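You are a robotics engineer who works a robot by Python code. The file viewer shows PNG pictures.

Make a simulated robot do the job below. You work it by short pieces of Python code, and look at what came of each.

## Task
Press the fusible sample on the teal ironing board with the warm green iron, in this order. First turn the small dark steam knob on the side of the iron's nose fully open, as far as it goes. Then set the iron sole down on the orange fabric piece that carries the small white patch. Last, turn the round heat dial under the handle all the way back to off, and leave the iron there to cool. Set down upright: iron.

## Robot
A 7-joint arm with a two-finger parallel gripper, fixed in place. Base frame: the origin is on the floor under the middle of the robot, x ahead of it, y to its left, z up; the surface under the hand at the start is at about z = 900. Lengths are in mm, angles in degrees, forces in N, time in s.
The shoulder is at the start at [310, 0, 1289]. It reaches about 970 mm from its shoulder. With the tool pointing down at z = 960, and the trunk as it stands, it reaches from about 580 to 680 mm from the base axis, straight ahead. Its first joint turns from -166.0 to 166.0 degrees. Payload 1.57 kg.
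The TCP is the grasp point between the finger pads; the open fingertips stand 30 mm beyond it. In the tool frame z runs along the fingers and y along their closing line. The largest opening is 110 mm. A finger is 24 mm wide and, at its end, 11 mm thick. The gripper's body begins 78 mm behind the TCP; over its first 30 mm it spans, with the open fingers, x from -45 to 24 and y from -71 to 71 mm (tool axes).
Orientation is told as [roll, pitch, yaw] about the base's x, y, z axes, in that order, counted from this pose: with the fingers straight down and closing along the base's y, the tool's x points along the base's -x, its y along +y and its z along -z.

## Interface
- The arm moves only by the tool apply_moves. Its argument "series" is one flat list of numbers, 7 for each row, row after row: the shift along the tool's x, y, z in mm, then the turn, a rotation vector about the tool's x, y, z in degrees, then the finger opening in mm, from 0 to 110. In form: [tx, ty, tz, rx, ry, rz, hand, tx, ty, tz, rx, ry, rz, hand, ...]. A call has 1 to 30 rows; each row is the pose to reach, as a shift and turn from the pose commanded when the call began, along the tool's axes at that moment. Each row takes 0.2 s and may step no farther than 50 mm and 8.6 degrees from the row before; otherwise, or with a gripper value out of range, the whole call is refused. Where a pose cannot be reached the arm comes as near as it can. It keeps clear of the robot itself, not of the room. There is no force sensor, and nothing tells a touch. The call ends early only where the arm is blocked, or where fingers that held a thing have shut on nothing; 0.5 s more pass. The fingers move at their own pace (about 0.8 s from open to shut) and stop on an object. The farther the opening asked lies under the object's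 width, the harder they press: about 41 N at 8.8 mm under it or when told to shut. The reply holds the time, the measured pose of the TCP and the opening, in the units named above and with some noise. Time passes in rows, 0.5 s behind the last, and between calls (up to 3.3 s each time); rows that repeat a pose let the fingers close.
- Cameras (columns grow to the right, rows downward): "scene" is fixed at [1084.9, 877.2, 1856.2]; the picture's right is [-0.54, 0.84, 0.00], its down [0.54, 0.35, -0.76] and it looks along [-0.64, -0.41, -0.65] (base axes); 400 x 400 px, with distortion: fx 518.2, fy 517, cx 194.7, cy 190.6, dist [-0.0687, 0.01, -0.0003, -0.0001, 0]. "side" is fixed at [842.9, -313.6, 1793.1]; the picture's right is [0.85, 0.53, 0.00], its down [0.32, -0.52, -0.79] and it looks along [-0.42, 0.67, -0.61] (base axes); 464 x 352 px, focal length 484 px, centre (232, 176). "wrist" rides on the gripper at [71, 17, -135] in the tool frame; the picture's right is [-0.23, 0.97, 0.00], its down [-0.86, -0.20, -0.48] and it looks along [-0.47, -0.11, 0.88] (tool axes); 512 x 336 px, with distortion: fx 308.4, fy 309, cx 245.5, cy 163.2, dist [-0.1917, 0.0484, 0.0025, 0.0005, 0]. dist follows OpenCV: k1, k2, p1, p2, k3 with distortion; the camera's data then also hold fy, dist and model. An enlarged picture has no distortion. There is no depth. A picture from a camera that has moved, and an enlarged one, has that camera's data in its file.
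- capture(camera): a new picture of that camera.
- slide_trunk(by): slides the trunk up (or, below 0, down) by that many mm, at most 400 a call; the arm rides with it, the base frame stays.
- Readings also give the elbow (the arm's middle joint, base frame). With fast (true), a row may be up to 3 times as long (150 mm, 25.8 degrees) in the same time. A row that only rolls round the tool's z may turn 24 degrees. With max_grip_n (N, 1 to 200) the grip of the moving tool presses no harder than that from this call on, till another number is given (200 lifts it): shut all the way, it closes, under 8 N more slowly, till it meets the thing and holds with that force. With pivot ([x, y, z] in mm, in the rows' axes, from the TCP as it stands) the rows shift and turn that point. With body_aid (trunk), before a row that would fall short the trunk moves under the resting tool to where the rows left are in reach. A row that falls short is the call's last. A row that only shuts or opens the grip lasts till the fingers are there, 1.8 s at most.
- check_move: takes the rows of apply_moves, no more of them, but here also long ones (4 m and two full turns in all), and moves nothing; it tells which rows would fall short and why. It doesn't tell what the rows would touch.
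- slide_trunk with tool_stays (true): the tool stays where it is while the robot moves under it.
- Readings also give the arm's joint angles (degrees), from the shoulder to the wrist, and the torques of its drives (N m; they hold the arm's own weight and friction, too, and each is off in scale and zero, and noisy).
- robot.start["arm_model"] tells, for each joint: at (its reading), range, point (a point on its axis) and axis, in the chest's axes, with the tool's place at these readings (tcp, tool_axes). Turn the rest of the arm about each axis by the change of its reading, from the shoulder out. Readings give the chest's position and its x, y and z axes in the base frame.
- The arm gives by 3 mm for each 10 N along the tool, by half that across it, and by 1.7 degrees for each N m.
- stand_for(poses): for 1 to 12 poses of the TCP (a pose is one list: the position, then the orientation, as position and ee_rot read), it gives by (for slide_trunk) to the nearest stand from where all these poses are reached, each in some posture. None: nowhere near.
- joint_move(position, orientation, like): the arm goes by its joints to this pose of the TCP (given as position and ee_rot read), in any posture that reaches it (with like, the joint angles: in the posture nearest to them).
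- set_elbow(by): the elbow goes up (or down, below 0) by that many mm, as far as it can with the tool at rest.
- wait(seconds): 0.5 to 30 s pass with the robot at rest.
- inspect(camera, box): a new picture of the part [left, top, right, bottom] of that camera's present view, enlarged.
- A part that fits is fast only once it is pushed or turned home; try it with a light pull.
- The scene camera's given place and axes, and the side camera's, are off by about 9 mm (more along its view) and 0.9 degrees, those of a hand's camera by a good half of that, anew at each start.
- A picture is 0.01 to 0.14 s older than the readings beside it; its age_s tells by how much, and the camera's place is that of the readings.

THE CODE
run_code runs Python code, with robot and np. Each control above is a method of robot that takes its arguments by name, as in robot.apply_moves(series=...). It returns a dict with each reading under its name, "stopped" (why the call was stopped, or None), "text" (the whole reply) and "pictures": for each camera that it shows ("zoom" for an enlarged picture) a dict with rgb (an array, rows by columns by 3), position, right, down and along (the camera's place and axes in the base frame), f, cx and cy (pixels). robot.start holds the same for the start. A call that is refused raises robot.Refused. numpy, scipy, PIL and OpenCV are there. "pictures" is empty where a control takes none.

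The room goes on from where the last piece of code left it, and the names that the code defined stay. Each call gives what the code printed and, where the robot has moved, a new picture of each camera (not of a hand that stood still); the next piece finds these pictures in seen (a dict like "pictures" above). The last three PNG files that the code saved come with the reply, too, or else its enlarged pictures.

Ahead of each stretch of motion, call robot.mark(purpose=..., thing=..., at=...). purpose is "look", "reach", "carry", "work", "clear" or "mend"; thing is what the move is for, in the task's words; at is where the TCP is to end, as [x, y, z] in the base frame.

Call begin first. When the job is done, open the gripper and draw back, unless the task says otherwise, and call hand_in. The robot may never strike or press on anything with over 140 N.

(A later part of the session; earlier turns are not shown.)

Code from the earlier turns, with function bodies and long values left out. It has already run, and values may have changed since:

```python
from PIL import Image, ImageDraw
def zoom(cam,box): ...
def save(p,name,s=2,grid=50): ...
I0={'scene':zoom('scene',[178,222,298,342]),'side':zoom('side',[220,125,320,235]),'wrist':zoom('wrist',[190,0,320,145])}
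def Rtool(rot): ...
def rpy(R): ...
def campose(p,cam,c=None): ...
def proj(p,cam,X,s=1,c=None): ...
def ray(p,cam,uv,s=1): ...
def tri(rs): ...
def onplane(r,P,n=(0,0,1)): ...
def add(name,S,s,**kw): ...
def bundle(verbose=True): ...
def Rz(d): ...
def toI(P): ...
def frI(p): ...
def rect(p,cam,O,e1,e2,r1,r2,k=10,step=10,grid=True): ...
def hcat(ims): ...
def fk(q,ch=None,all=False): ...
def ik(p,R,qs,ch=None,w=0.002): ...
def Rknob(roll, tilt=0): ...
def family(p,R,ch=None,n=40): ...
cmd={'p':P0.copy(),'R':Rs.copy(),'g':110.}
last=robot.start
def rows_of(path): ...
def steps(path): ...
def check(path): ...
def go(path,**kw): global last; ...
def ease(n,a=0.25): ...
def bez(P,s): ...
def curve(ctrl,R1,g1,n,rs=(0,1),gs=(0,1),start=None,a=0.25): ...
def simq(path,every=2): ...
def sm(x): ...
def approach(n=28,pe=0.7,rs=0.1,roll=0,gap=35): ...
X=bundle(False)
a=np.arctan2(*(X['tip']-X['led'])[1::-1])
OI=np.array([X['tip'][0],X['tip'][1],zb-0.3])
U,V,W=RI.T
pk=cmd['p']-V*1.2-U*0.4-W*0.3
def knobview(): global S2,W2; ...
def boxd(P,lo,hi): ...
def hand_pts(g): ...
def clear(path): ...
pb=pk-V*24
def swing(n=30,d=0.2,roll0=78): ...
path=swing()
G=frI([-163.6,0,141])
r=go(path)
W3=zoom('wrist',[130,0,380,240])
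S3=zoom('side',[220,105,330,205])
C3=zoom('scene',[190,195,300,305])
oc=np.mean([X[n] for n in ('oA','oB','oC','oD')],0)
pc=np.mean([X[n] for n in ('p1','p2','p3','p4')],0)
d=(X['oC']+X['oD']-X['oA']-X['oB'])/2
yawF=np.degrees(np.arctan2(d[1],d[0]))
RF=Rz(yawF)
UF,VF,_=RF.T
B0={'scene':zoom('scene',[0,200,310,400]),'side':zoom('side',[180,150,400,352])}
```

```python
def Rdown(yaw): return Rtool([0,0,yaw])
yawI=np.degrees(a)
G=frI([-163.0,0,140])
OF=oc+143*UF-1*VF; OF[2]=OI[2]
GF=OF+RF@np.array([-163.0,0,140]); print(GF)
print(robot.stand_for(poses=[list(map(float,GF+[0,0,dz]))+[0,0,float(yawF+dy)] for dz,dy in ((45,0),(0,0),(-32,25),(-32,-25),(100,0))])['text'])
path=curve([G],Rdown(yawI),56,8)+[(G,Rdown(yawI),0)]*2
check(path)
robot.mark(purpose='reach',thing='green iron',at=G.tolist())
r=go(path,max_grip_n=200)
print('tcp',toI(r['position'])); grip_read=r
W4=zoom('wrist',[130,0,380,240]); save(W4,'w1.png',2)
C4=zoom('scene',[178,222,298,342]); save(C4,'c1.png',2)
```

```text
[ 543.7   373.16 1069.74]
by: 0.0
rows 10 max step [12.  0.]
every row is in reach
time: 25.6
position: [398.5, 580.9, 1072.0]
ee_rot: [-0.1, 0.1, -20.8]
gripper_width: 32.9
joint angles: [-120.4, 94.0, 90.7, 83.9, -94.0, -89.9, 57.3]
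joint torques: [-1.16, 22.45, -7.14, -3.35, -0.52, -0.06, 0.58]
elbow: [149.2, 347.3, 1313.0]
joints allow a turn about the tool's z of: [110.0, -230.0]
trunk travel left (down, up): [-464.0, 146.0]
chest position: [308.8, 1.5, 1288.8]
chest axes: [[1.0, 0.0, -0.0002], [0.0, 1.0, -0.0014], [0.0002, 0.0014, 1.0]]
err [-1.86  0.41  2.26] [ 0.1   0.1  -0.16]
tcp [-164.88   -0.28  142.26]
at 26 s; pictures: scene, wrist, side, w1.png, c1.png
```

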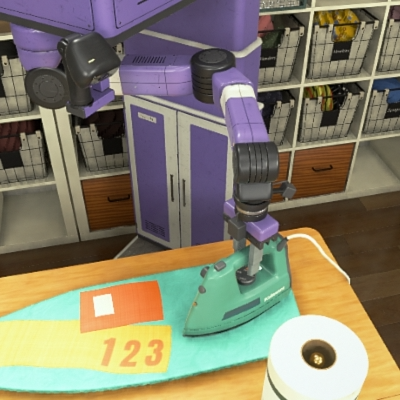

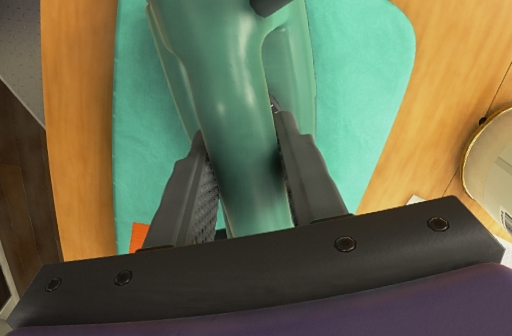

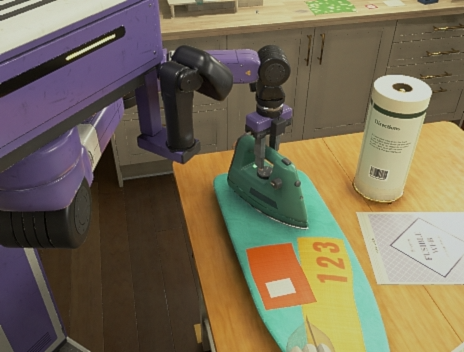

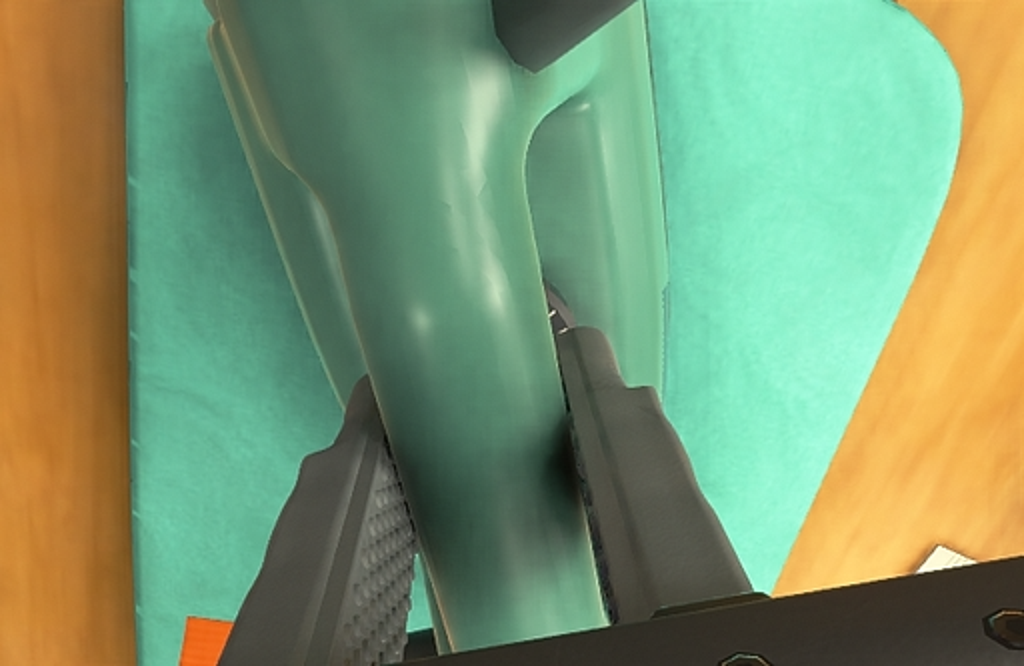

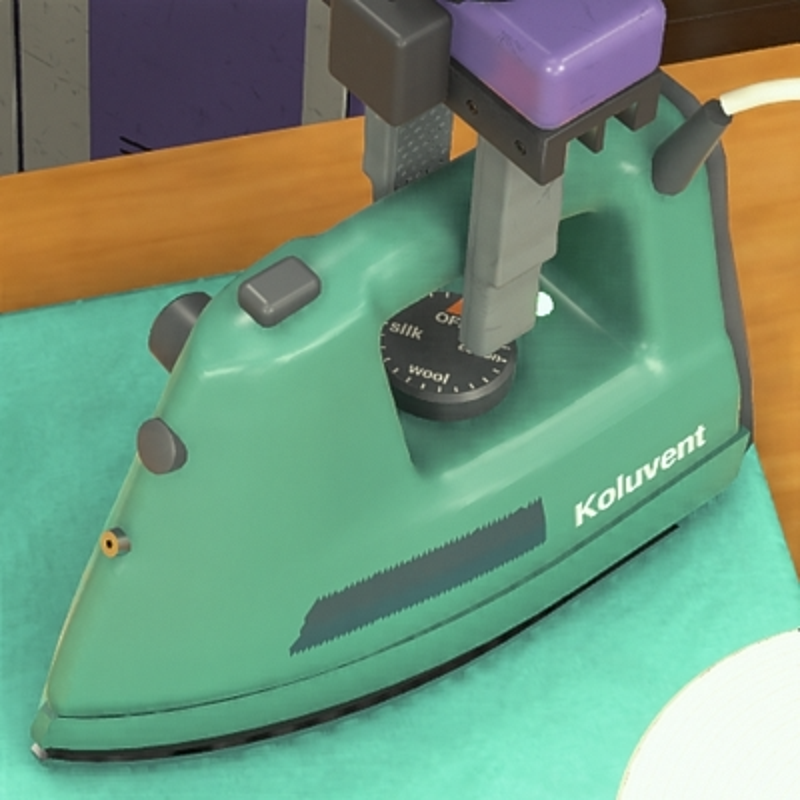

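```python
lift=curve([G+W*45],Rdown(yawI),0,6,a=0.4)
carry=curve([G+W*55+(GF-G)*0.2,GF+W*60,GF+W*25],Rdown(yawF),0,16,start=lift[-1],rs=(0,0.9),a=0.35)
check(lift+carry+curve([GF],Rdown(yawF),0,5,start=carry[-1]))
robot.mark(purpose='carry',thing='green iron',at=GF.tolist())
r=go(lift)
print('tcp',toI(r['position']))
W5=zoom('wrist',[130,0,380,240]); Image.fromarray(W5['rgb']//2+W4['rgb']//2).resize((1024,666)).save('w1.png')
C5=zoom('scene',[178,205,308,335]); save(C5,'c1.png',2)
S5=zoom('side',[220,110,330,225]); save(S5,'s1.png',2)
for n in ('tip','noz','btn','cord','led'): print(n,proj(C5,'scene',X[n]+np.array(r['position'])-grip_read['position'],2),proj(S5,'side',X[n]+np.array(r['position'])-grip_read['position'],2))
```

```text
rows 27 max step [25.05  2.71]
every row is in reach
time: 27.3
position: [399.2, 579.6, 1116.6]
ee_rot: [-0.1, 0.1, -20.8]
gripper_width: 32.5
joint angles: [-120.3, 96.8, 87.2, 83.3, -96.5, -93.7, 57.2]
joint torques: [-0.78, 30.35, -12.05, -3.23, -0.18, -0.02, 0.09]
elbow: [151.6, 346.2, 1336.6]
joints allow a turn about the tool's z of: [110.0, -230.0]
trunk travel left (down, up): [-464.0, 146.0]
chest position: [309.0, 1.9, 1288.9]
chest axes: [[1.0, 0.0, -0.0003], [0.0, 1.0, -0.0018], [0.0003, 0.0018, 1.0]]
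err [-1.16 -0.89  1.86] [ 0.1   0.1  -0.16]
tcp [-163.76   -1.24  186.86]
tip [ 28.55 718.86] [673.97 646.77]
noz [ 96.2  519.25] [643.04 451.86]
btn [259.75 270.46] [543.37 218.73]
cord [677.31 109.85] [364.14   8.49]
led [504.35 298.01] [347.38 261.6 ]
at 28 s; pictures: scene, wrist, side, w1.png, c1.png, s1.png
```

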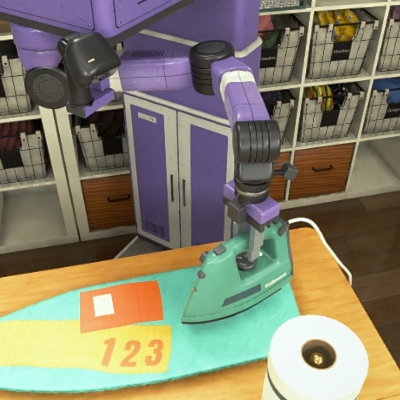

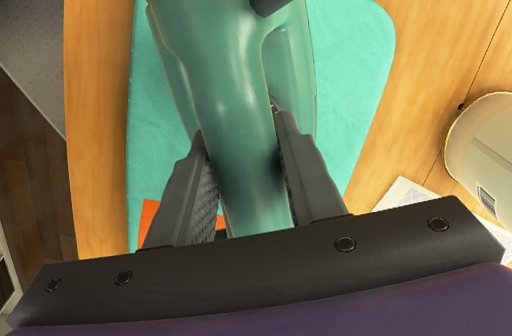

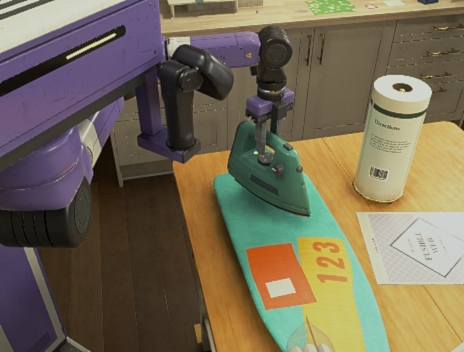

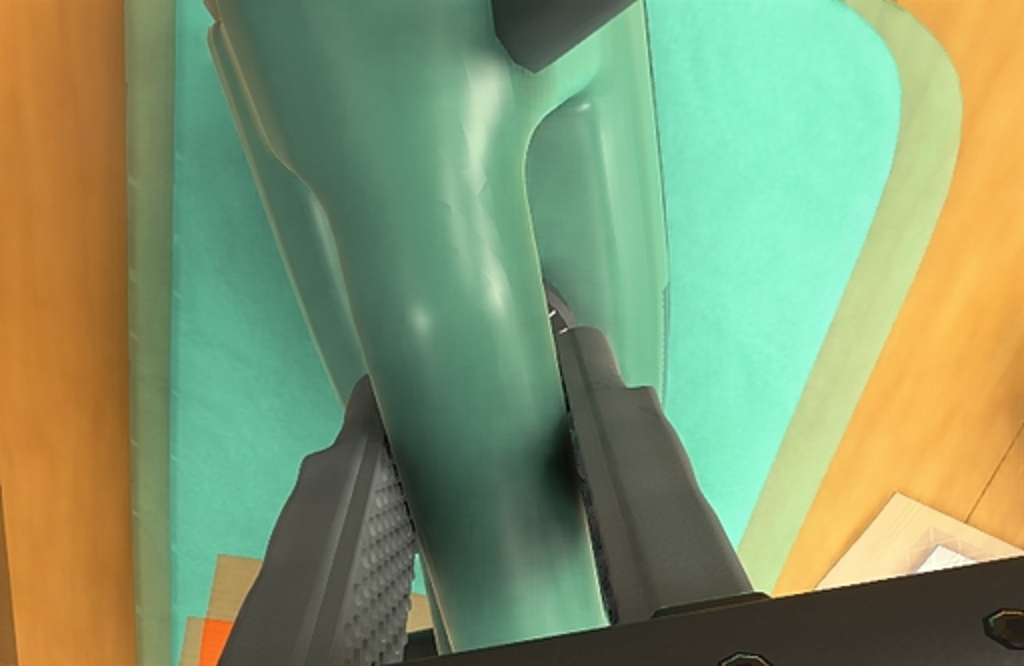

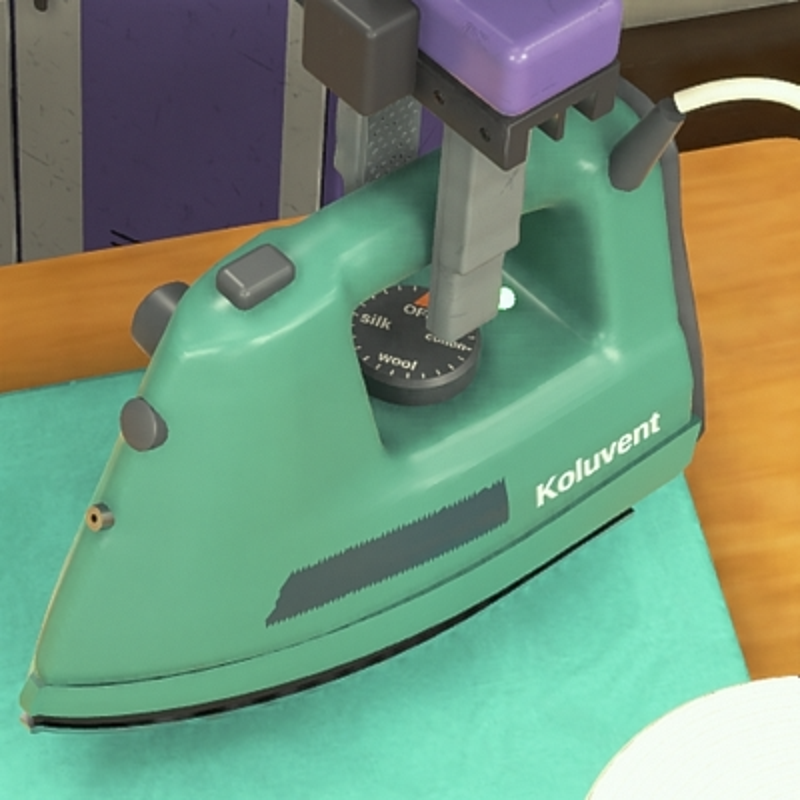

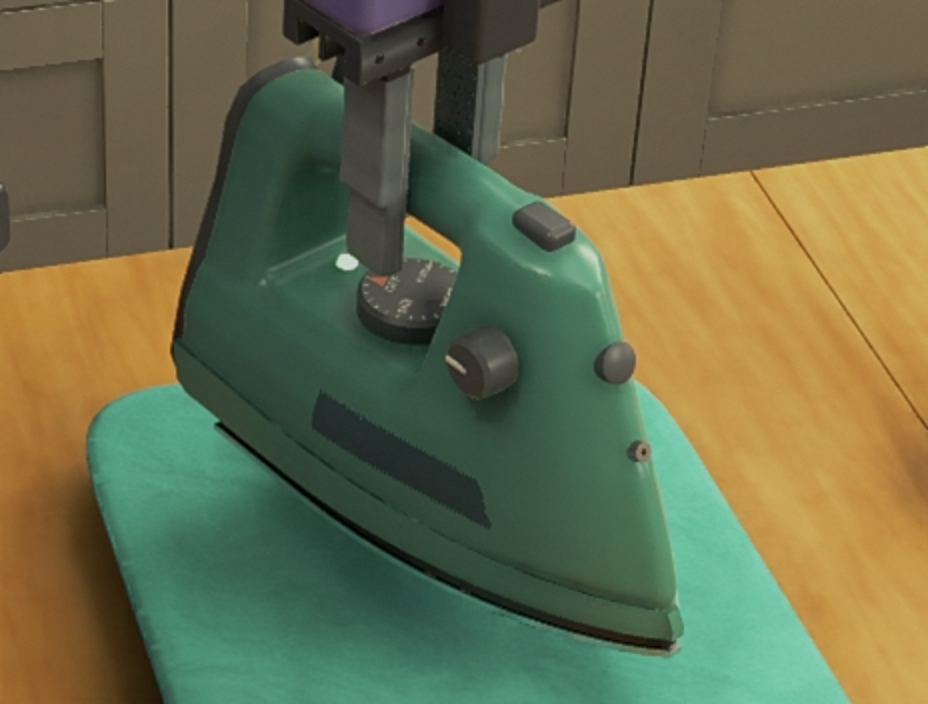

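```python
r=go(carry)
def toF(P): return (np.asarray(P)-OF)@RF
def frF(p): return OF+np.asarray(p,float)@RF.T
print('tcp',toF(r['position']))
W5=zoom('wrist',[130,0,380,240]); Image.fromarray(W5['rgb']//2+W4['rgb']//2).resize((1024,666)).save('w1.png')
C5=zoom('scene',[40,200,200,360]); save(C5,'c1.png',2)
S5=zoom('side',[215,170,355,340]); save(S5,'s1.png',2)
```

```text
time: 31.2
position: [543.9, 372.5, 1096.1]
ee_rot: [0.1, 0.0, -46.2]
gripper_width: 32.6
joint angles: [-112.2, 97.2, 86.8, 117.5, -97.6, -89.4, 40.8]
joint torques: [0.54, 22.85, -11.82, -4.03, -0.3, 0.13, 0.34]
elbow: [200.8, 362.7, 1341.8]
joints allow a turn about the tool's z of: [130.0, -190.0]
trunk travel left (down, up): [-464.0, 146.0]
chest position: [309.2, 1.5, 1288.8]
chest axes: [[1.0, 0.0, -0.0005], [0.0, 1.0, -0.0015], [0.0005, 0.0015, 1.0]]
err [ 0.2  -0.66  1.36] [-0.1   0.   -0.15]
tcp [-162.38   -0.31  166.36]
at 32 s; pictures: scene, wrist, side, w1.png, c1.png, s1.png
```

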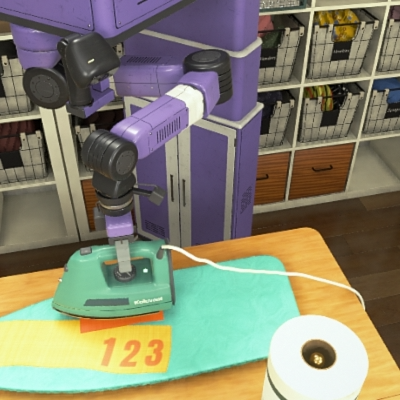

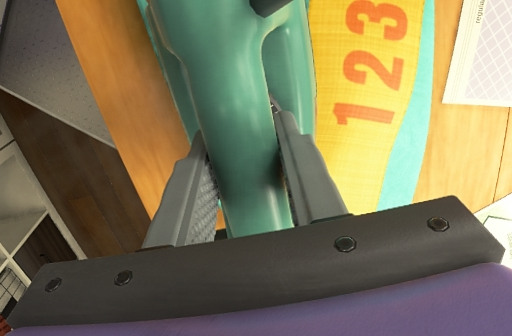

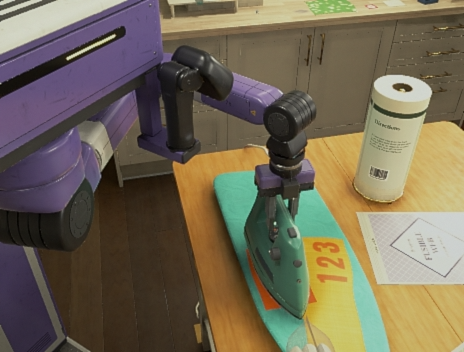

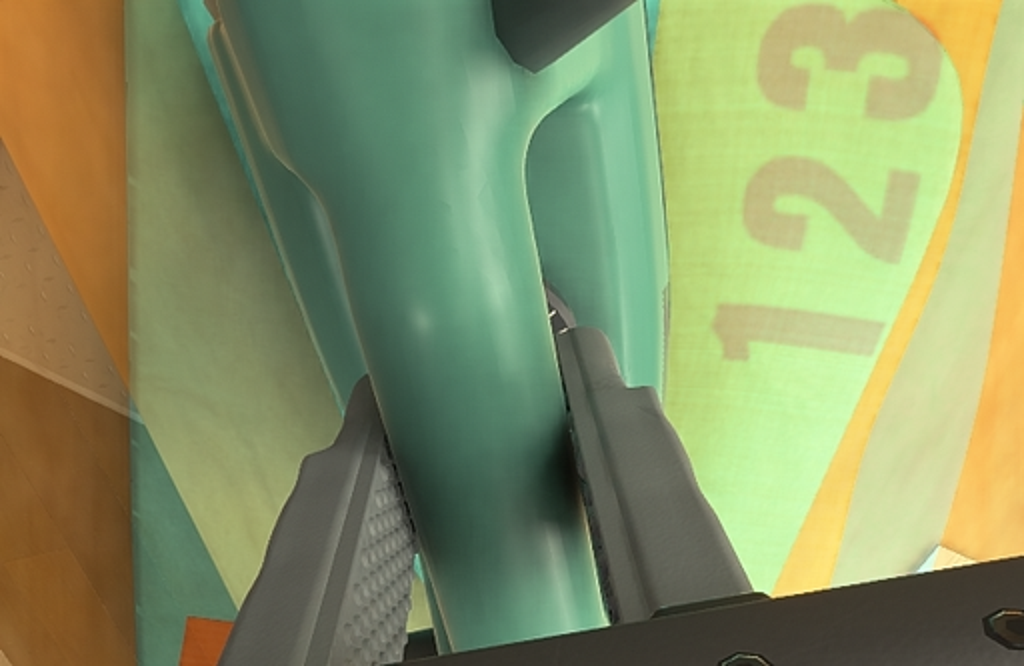

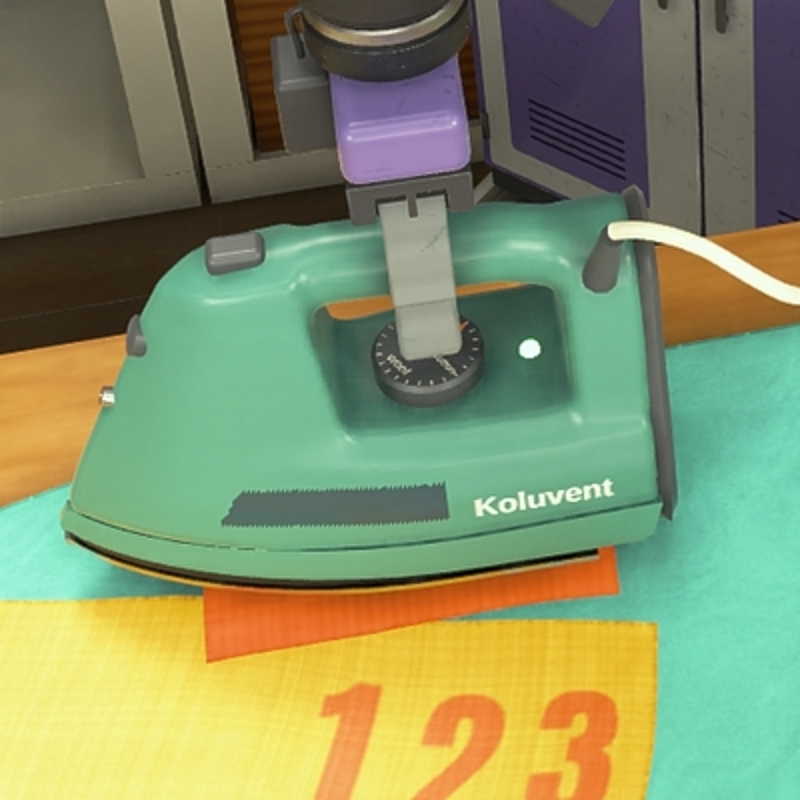

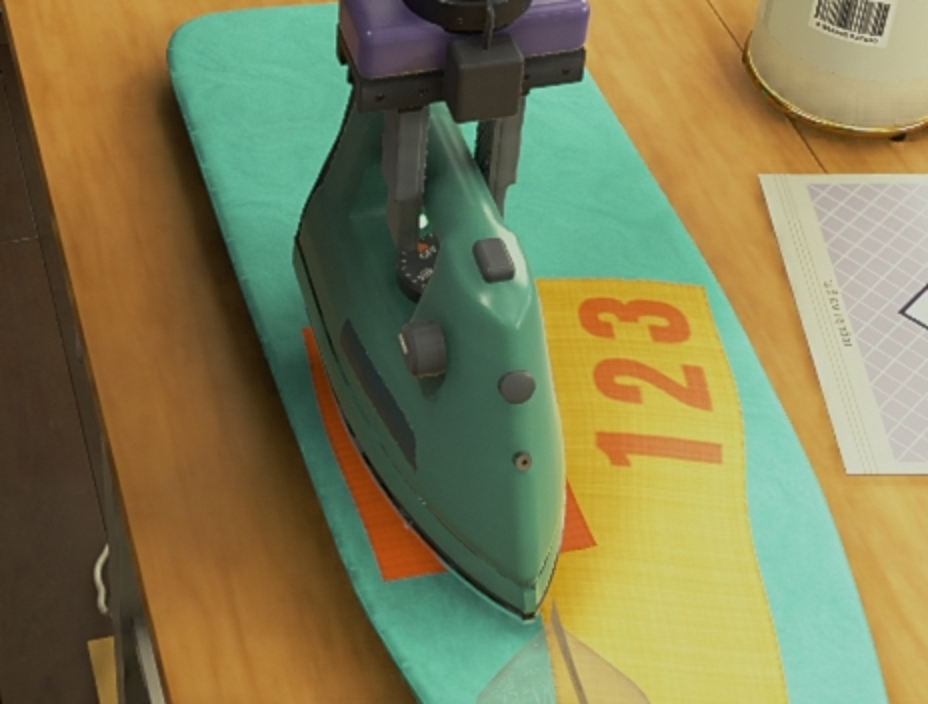

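```python
pd=GF-W*0.8-UF*1.5
p0=cmd['p'].copy()
r=go([(p0+(pd-p0)*s,Rdown(yawF),0) for s in (0.12,0.38,0.64,0.82,0.93,1.0)])
print('tcp',toF(r['position']))
C5=zoom('scene',[45,230,185,350]); save(C5,'c1.png',2)
S5=zoom('side',[225,200,345,335]); save(S5,'s1.png',2)
```

```text
time: 33.9
position: [543.4, 374.7, 1072.1]
ee_rot: [-0.1, 0.0, -46.2]
gripper_width: 32.6
joint angles: [-112.1, 94.9, 89.2, 117.4, -94.8, -88.5, 41.0]
joint torques: [-0.95, 21.58, -10.19, -3.25, 0.02, -0.07, 0.21]
elbow: [200.8, 367.1, 1321.1]
joints allow a turn about the tool's z of: [130.0, -210.0]
trunk travel left (down, up): [-464.0, 146.0]
chest position: [309.2, 1.3, 1289.0]
chest axes: [[1.0, 0.0, -0.0004], [0.0, 1.0, -0.0014], [0.0004, 0.0014, 1.0]]
err [0.74 0.45 3.16] [ 0.1  -0.   -0.15]
tcp [-164.32    0.84  142.36]
at 34 s; pictures: scene, wrist, side, c1.png, s1.png
```

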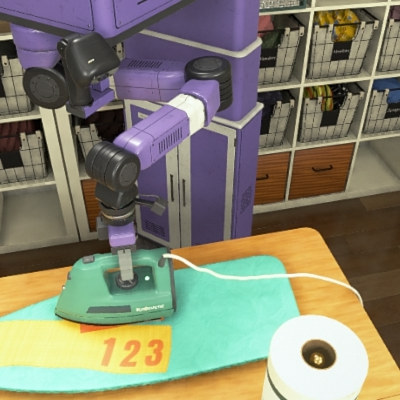

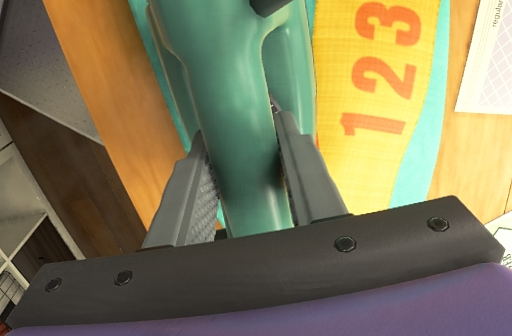

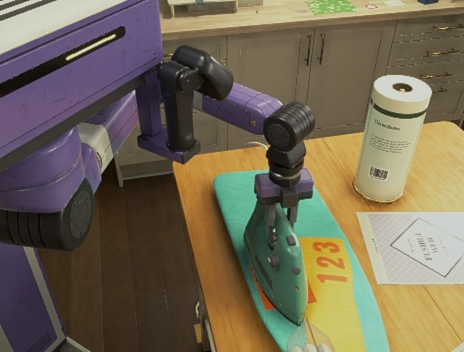

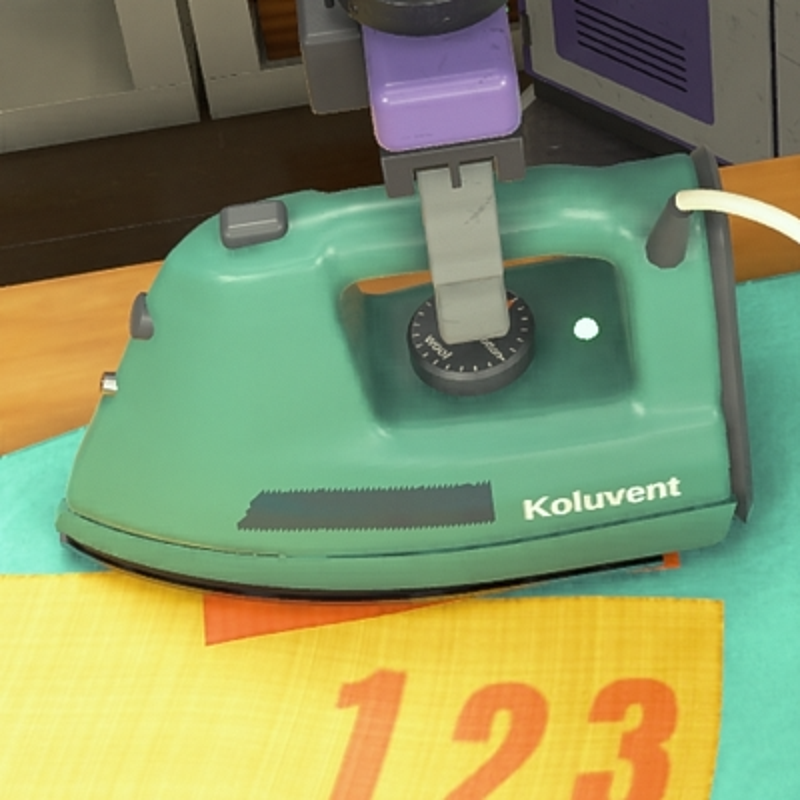

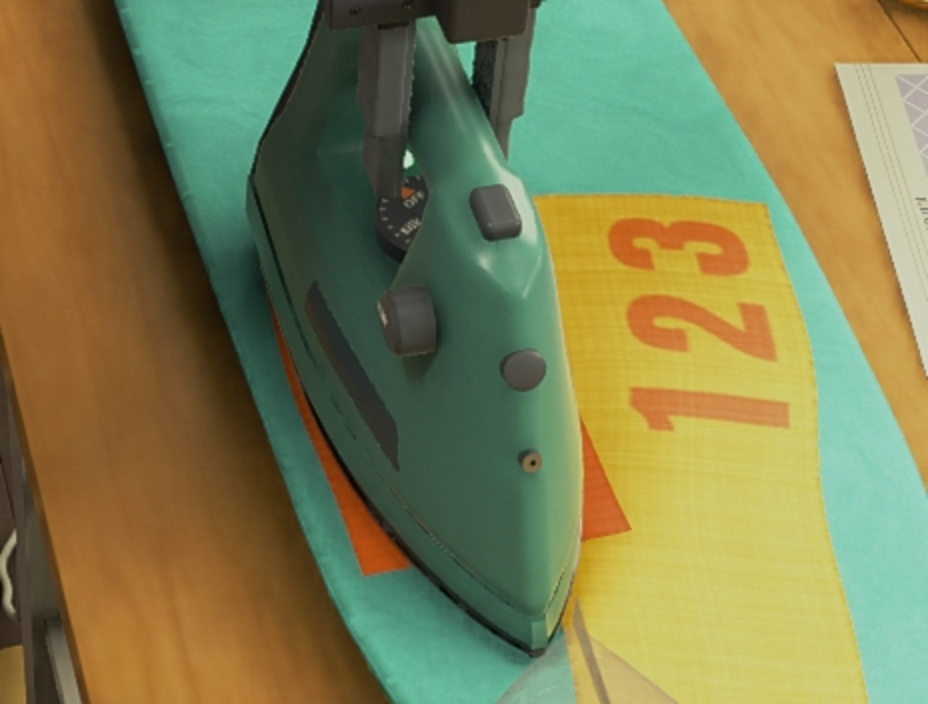

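```python
pD=frF([-163.0,0.5,109.0])
path=[(cmd['p'].copy(),Rdown(yawF),62)]
path+=curve([pD],Rdown(yawF+19),62,6,start=path[0],a=0.35)
check(path)
robot.mark(purpose='reach',thing='round heat dial',at=pD.tolist())
r=go(path)
def dialview():
    global C6,S6,W6
    print('tcp',toF(last['position']),'yaw',last['ee_rot'][2]-yawF)
    C6=zoom('scene',[100,258,160,318]); save(C6,'c1.png',2)
    S6=zoom('side',[250,235,310,285]); W6=zoom('wrist',[150,60,350,220])
    hcat([Image.fromarray(S6['rgb']),Image.fromarray(W6['rgb'])]).resize((1464,528)).save('s1.png')
    hcat([rect(p,c,frF([0,0,88.3]),UF,VF,(-210,-125),(-42,42),k=8) for p,c in ((C6,'scene'),(S6,'side'))]).save('dial.png')
dialview()
```

```text
rows 7 max step [7.74 4.86]
every row is in reach
time: 36.3
position: [544.2, 375.3, 1038.6]
ee_rot: [-0.1, 0.0, -27.2]
gripper_width: 61.8
joint angles: [-111.7, 93.6, 93.2, 117.4, -91.8, -85.5, 21.7]
joint torques: [-0.99, 20.05, -7.49, -2.97, -0.14, -0.39, 0.17]
elbow: [205.5, 368.5, 1311.5]
joints allow a turn about the tool's z of: [150.0, -190.0]
trunk travel left (down, up): [-464.0, 146.0]
chest position: [310.0, 2.3, 1286.6]
chest axes: [[1.0, 0.0, -0.0003], [0.0, 1.0, -0.0012], [0.0003, 0.0012, 1.0]]
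err [ 0.14  1.79 -0.14] [ 0.1  -0.   -0.15]
tcp [-164.2     1.84  108.86] yaw 19.148387161785134
at 36 s; pictures: scene, wrist, side, c1.png, s1.png, dial.png
```

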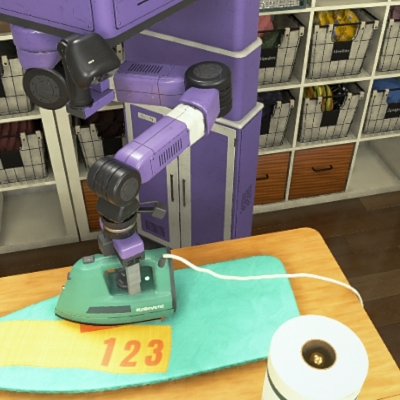

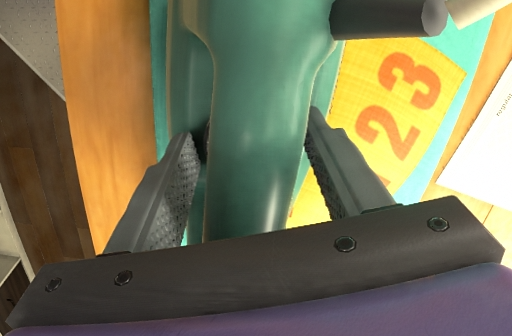

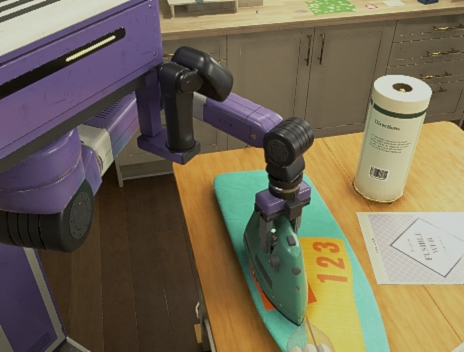

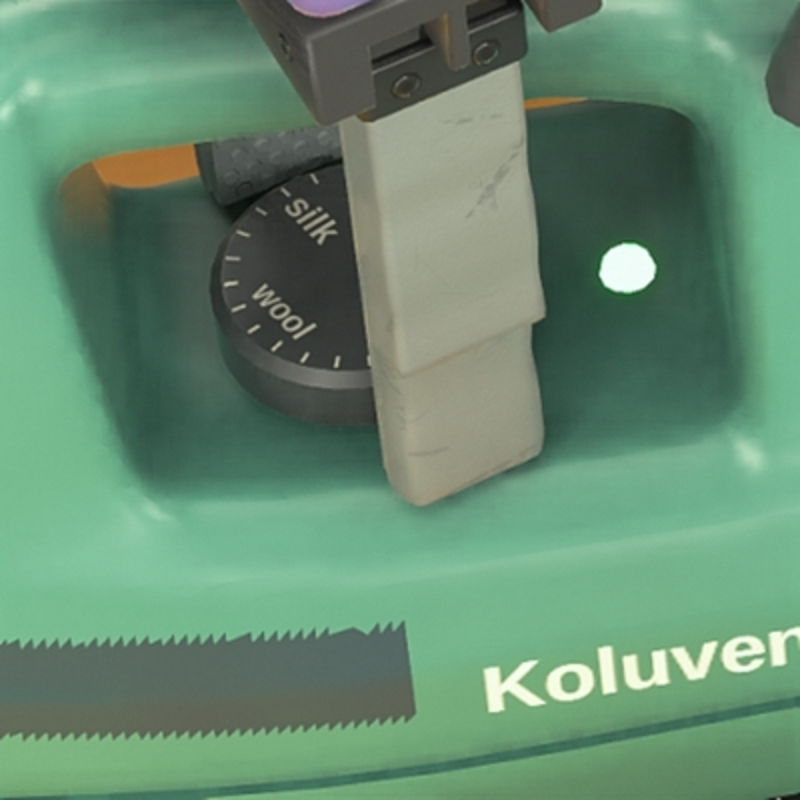

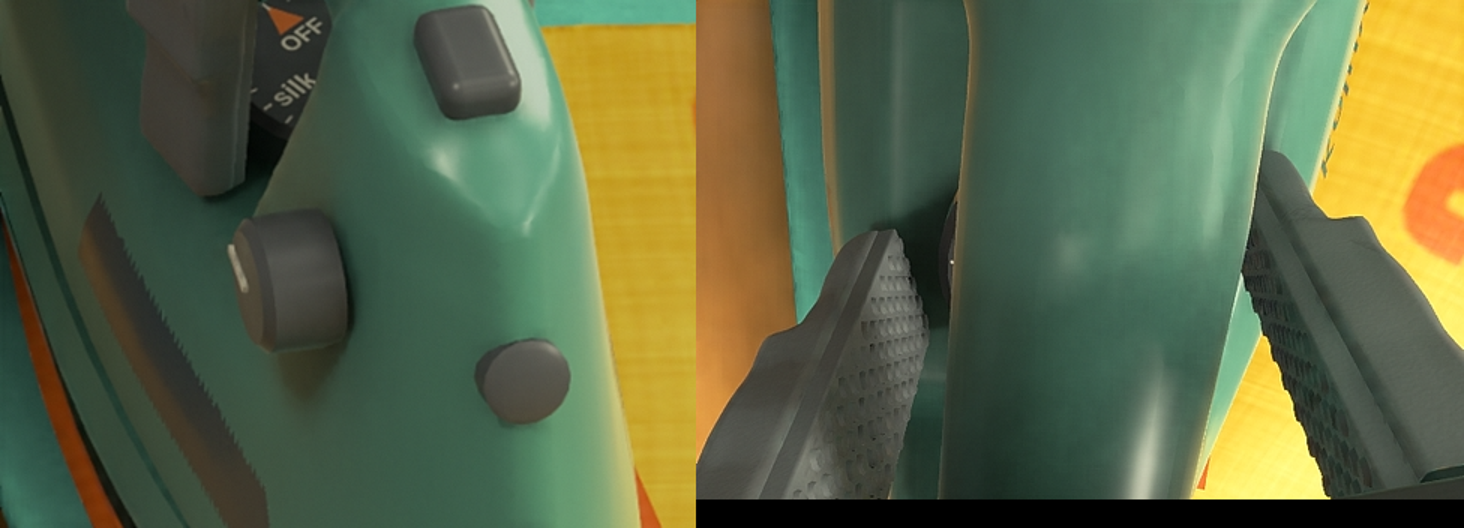

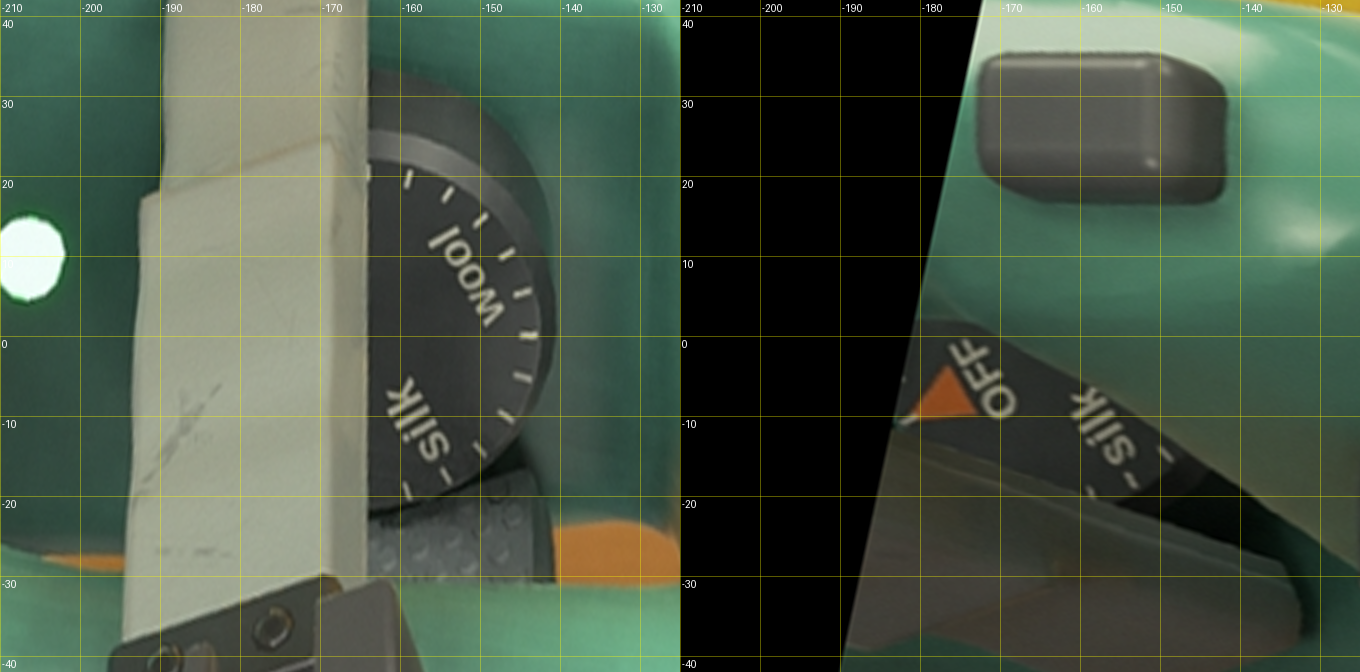

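```python
P6=np.array(last['position']); R6=Rtool(last['ee_rot'])
for v in ((-12,-32,30),(-12,42,30),(12,42,30),(-12,-42,30),(12,-42,30)): print(v,proj(C6,'scene',P6+R6@np.array(v),2),proj(S6,'side',P6+R6@np.array(v),1.5))
Xf,e=tri([ray(C6,'scene',(220,207),2),ray(S6,'side',(244,185),1.5)]); print(toF(Xf),e,(Xf-P6)@R6)
rect(W6,'wrist',frF([0,0,145]),UF,VF,(-215,-130),(-40,40),k=9).save('w1.png')
```

```text
(-12, -32, 30) [213.79 209.68] [249.87 183.07]
(-12, 42, 30) [407.35 519.32] [537.9   48.37]
(12, 42, 30) [545.55 457.29] [469.29 -20.98]
(-12, -42, 30) [188.93 169.92] [209.65 201.87]
(12, -42, 30) [322.14 113.86] [143.79 127.93]
[-143.22  -25.6    77.89] [0.21, 0.21] [-10.82 -32.75  31.02]
at 36 s; pictures: w1.png
```

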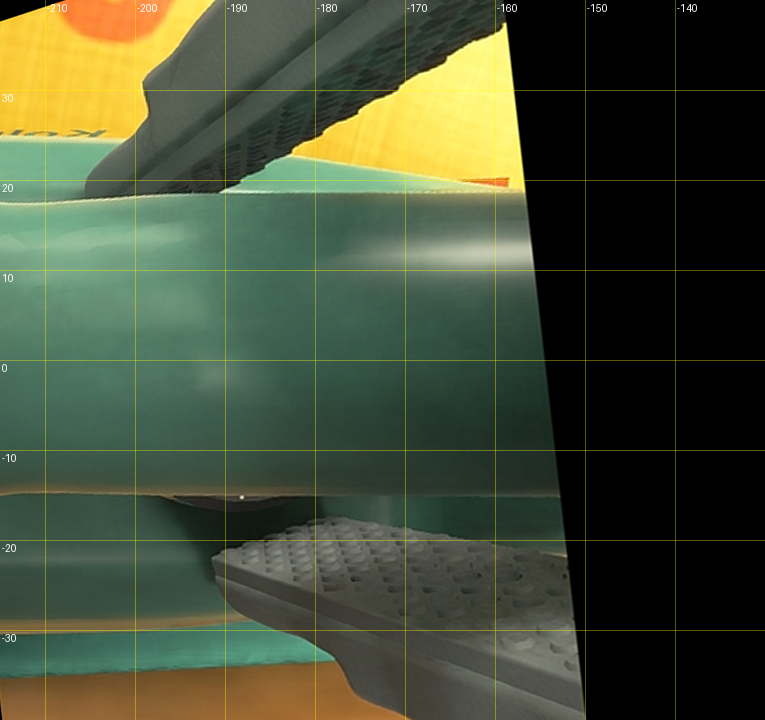

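```python
pD=cmd['p']+W*1.0
robot.mark(purpose='work',thing='round heat dial',at=pD.tolist())
path=[(pD,Rdown(yawF+19),0)]*6+[(pD,Rdown(yawF+19-38*s),0) for s in ease(8)]
r=go(path,max_grip_n=8)
def dialview():
    global C6,S6,W6
    print('tcp',toF(last['position']),'yaw',last['ee_rot'][2]-yawF)
    C6=zoom('scene',[100,258,160,318]); save(C6,'c1.png',2)
    S6=zoom('side',[245,220,305,270]); W6=zoom('wrist',[150,60,350,220])
    hcat([Image.fromarray(S6['rgb']),Image.fromarray(W6['rgb'])]).resize((1464,528)).save('s1.png')
    hcat([rect(p,c,frF([0,0,88.3]),UF,VF,(-210,-125),(-42,42),k=8) for p,c in ((C6,'scene'),(S6,'side'))]).save('dial.png')
dialview()
```

```text
time: 39.4
position: [543.1, 374.5, 1040.2]
ee_rot: [-0.1, 0.1, -65.5]
gripper_width: 47.2
joint angles: [-111.8, 92.7, 92.7, 117.5, -91.2, -86.5, 59.7]
joint torques: [-2.03, 20.46, -7.69, -4.12, 0.41, -0.63, 0.07]
elbow: [203.2, 368.6, 1306.0]
joints allow a turn about the tool's z of: [110.0, -230.0]
trunk travel left (down, up): [-464.0, 146.0]
chest position: [310.9, 1.2, 1287.7]
chest axes: [[1.0, 0.0, -0.0004], [0.0, 1.0, -0.0011], [0.0004, 0.0011, 1.0]]
err [-0.96  0.99  0.46] [0.1  0.1  0.15]
tcp [-164.38    0.49  110.46] yaw -19.151612838214866
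at 39 s; pictures: scene, wrist, side, c1.png, s1.png, dial.png
```

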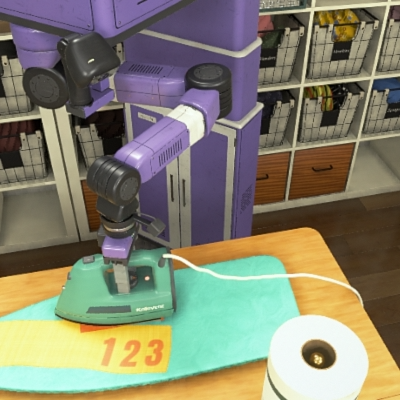

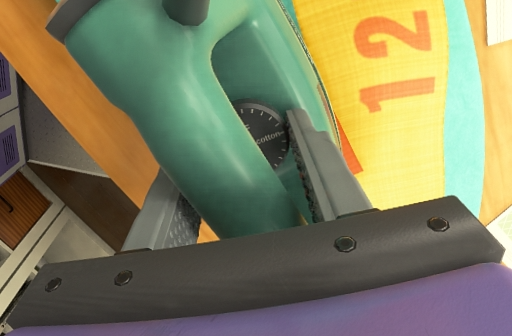

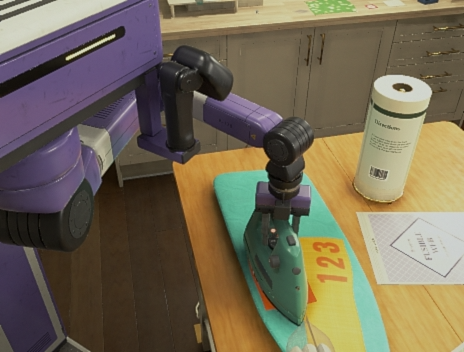

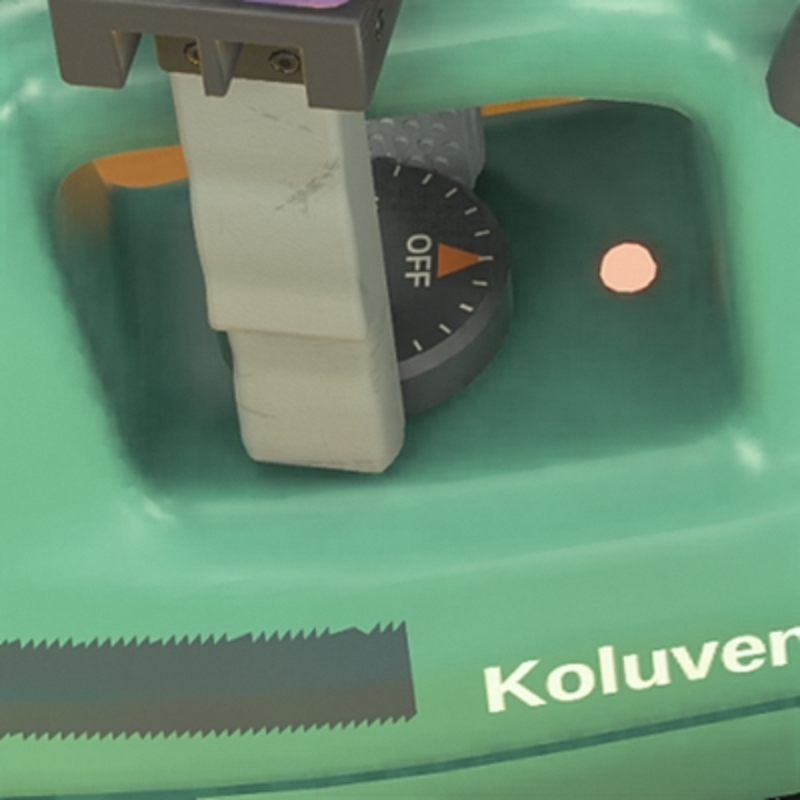

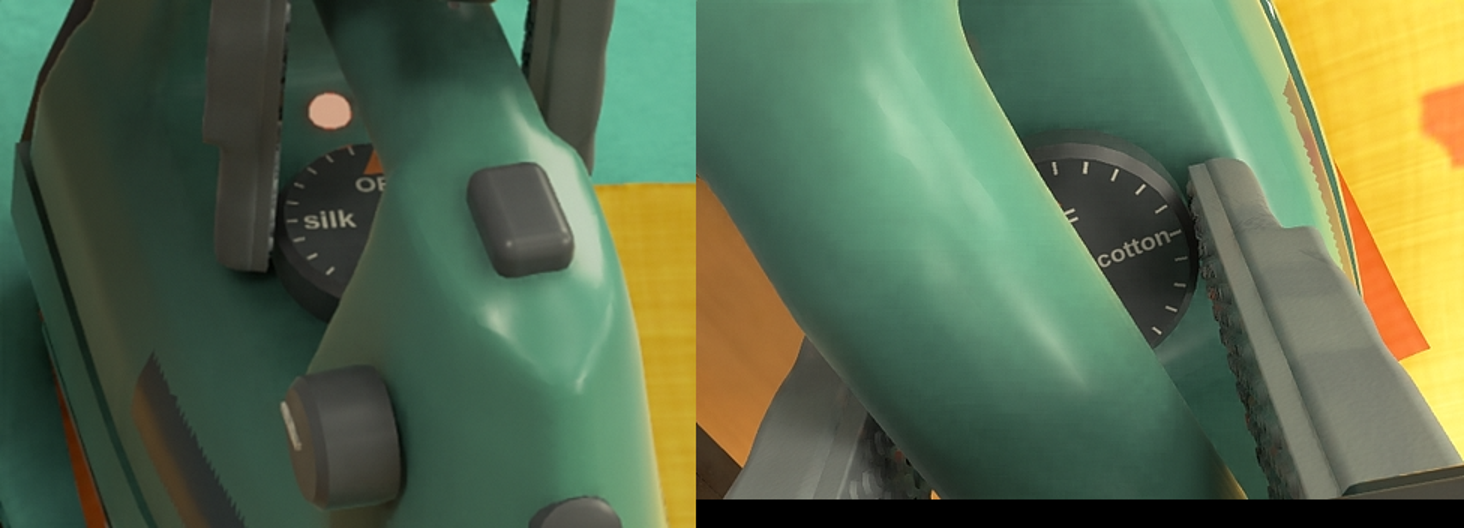

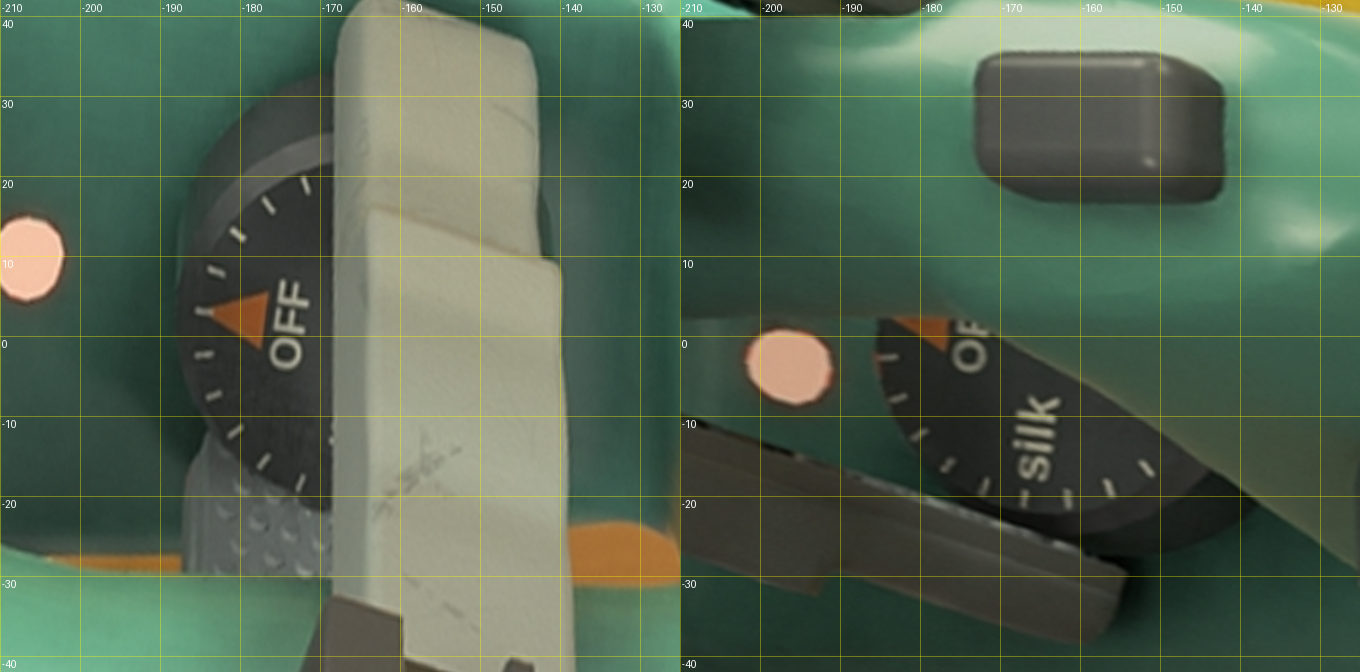

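```python
robot.mark(purpose='mend',thing='round heat dial',at=pD.tolist())
path=[(pD,Rdown(yawF-19+39*s),0) for s in ease(6)]
r=go(path,max_grip_n=8)
dialview()
```

```text
time: 41.0
position: [543.3, 373.5, 1040.4]
ee_rot: [-0.1, 0.0, -26.0]
gripper_width: 47.2
joint angles: [-111.8, 93.3, 93.0, 117.7, -91.5, -85.9, 20.3]
joint torques: [0.47, 18.75, -7.12, -1.74, -0.67, 0.01, 0.15]
elbow: [204.6, 369.5, 1309.7]
joints allow a turn about the tool's z of: [150.0, -190.0]
trunk travel left (down, up): [-464.0, 146.0]
chest position: [310.7, 1.5, 1287.2]
chest axes: [[1.0, -0.0001, -0.0003], [0.0001, 1.0, -0.0013], [0.0003, 0.0013, 1.0]]
err [-0.76 -0.01  0.66] [ 0.1  -0.   -0.35]
tcp [-163.52   -0.06  110.66] yaw 20.348387161785134
at 41 s; pictures: scene, wrist, side, c1.png, s1.png, dial.png
```

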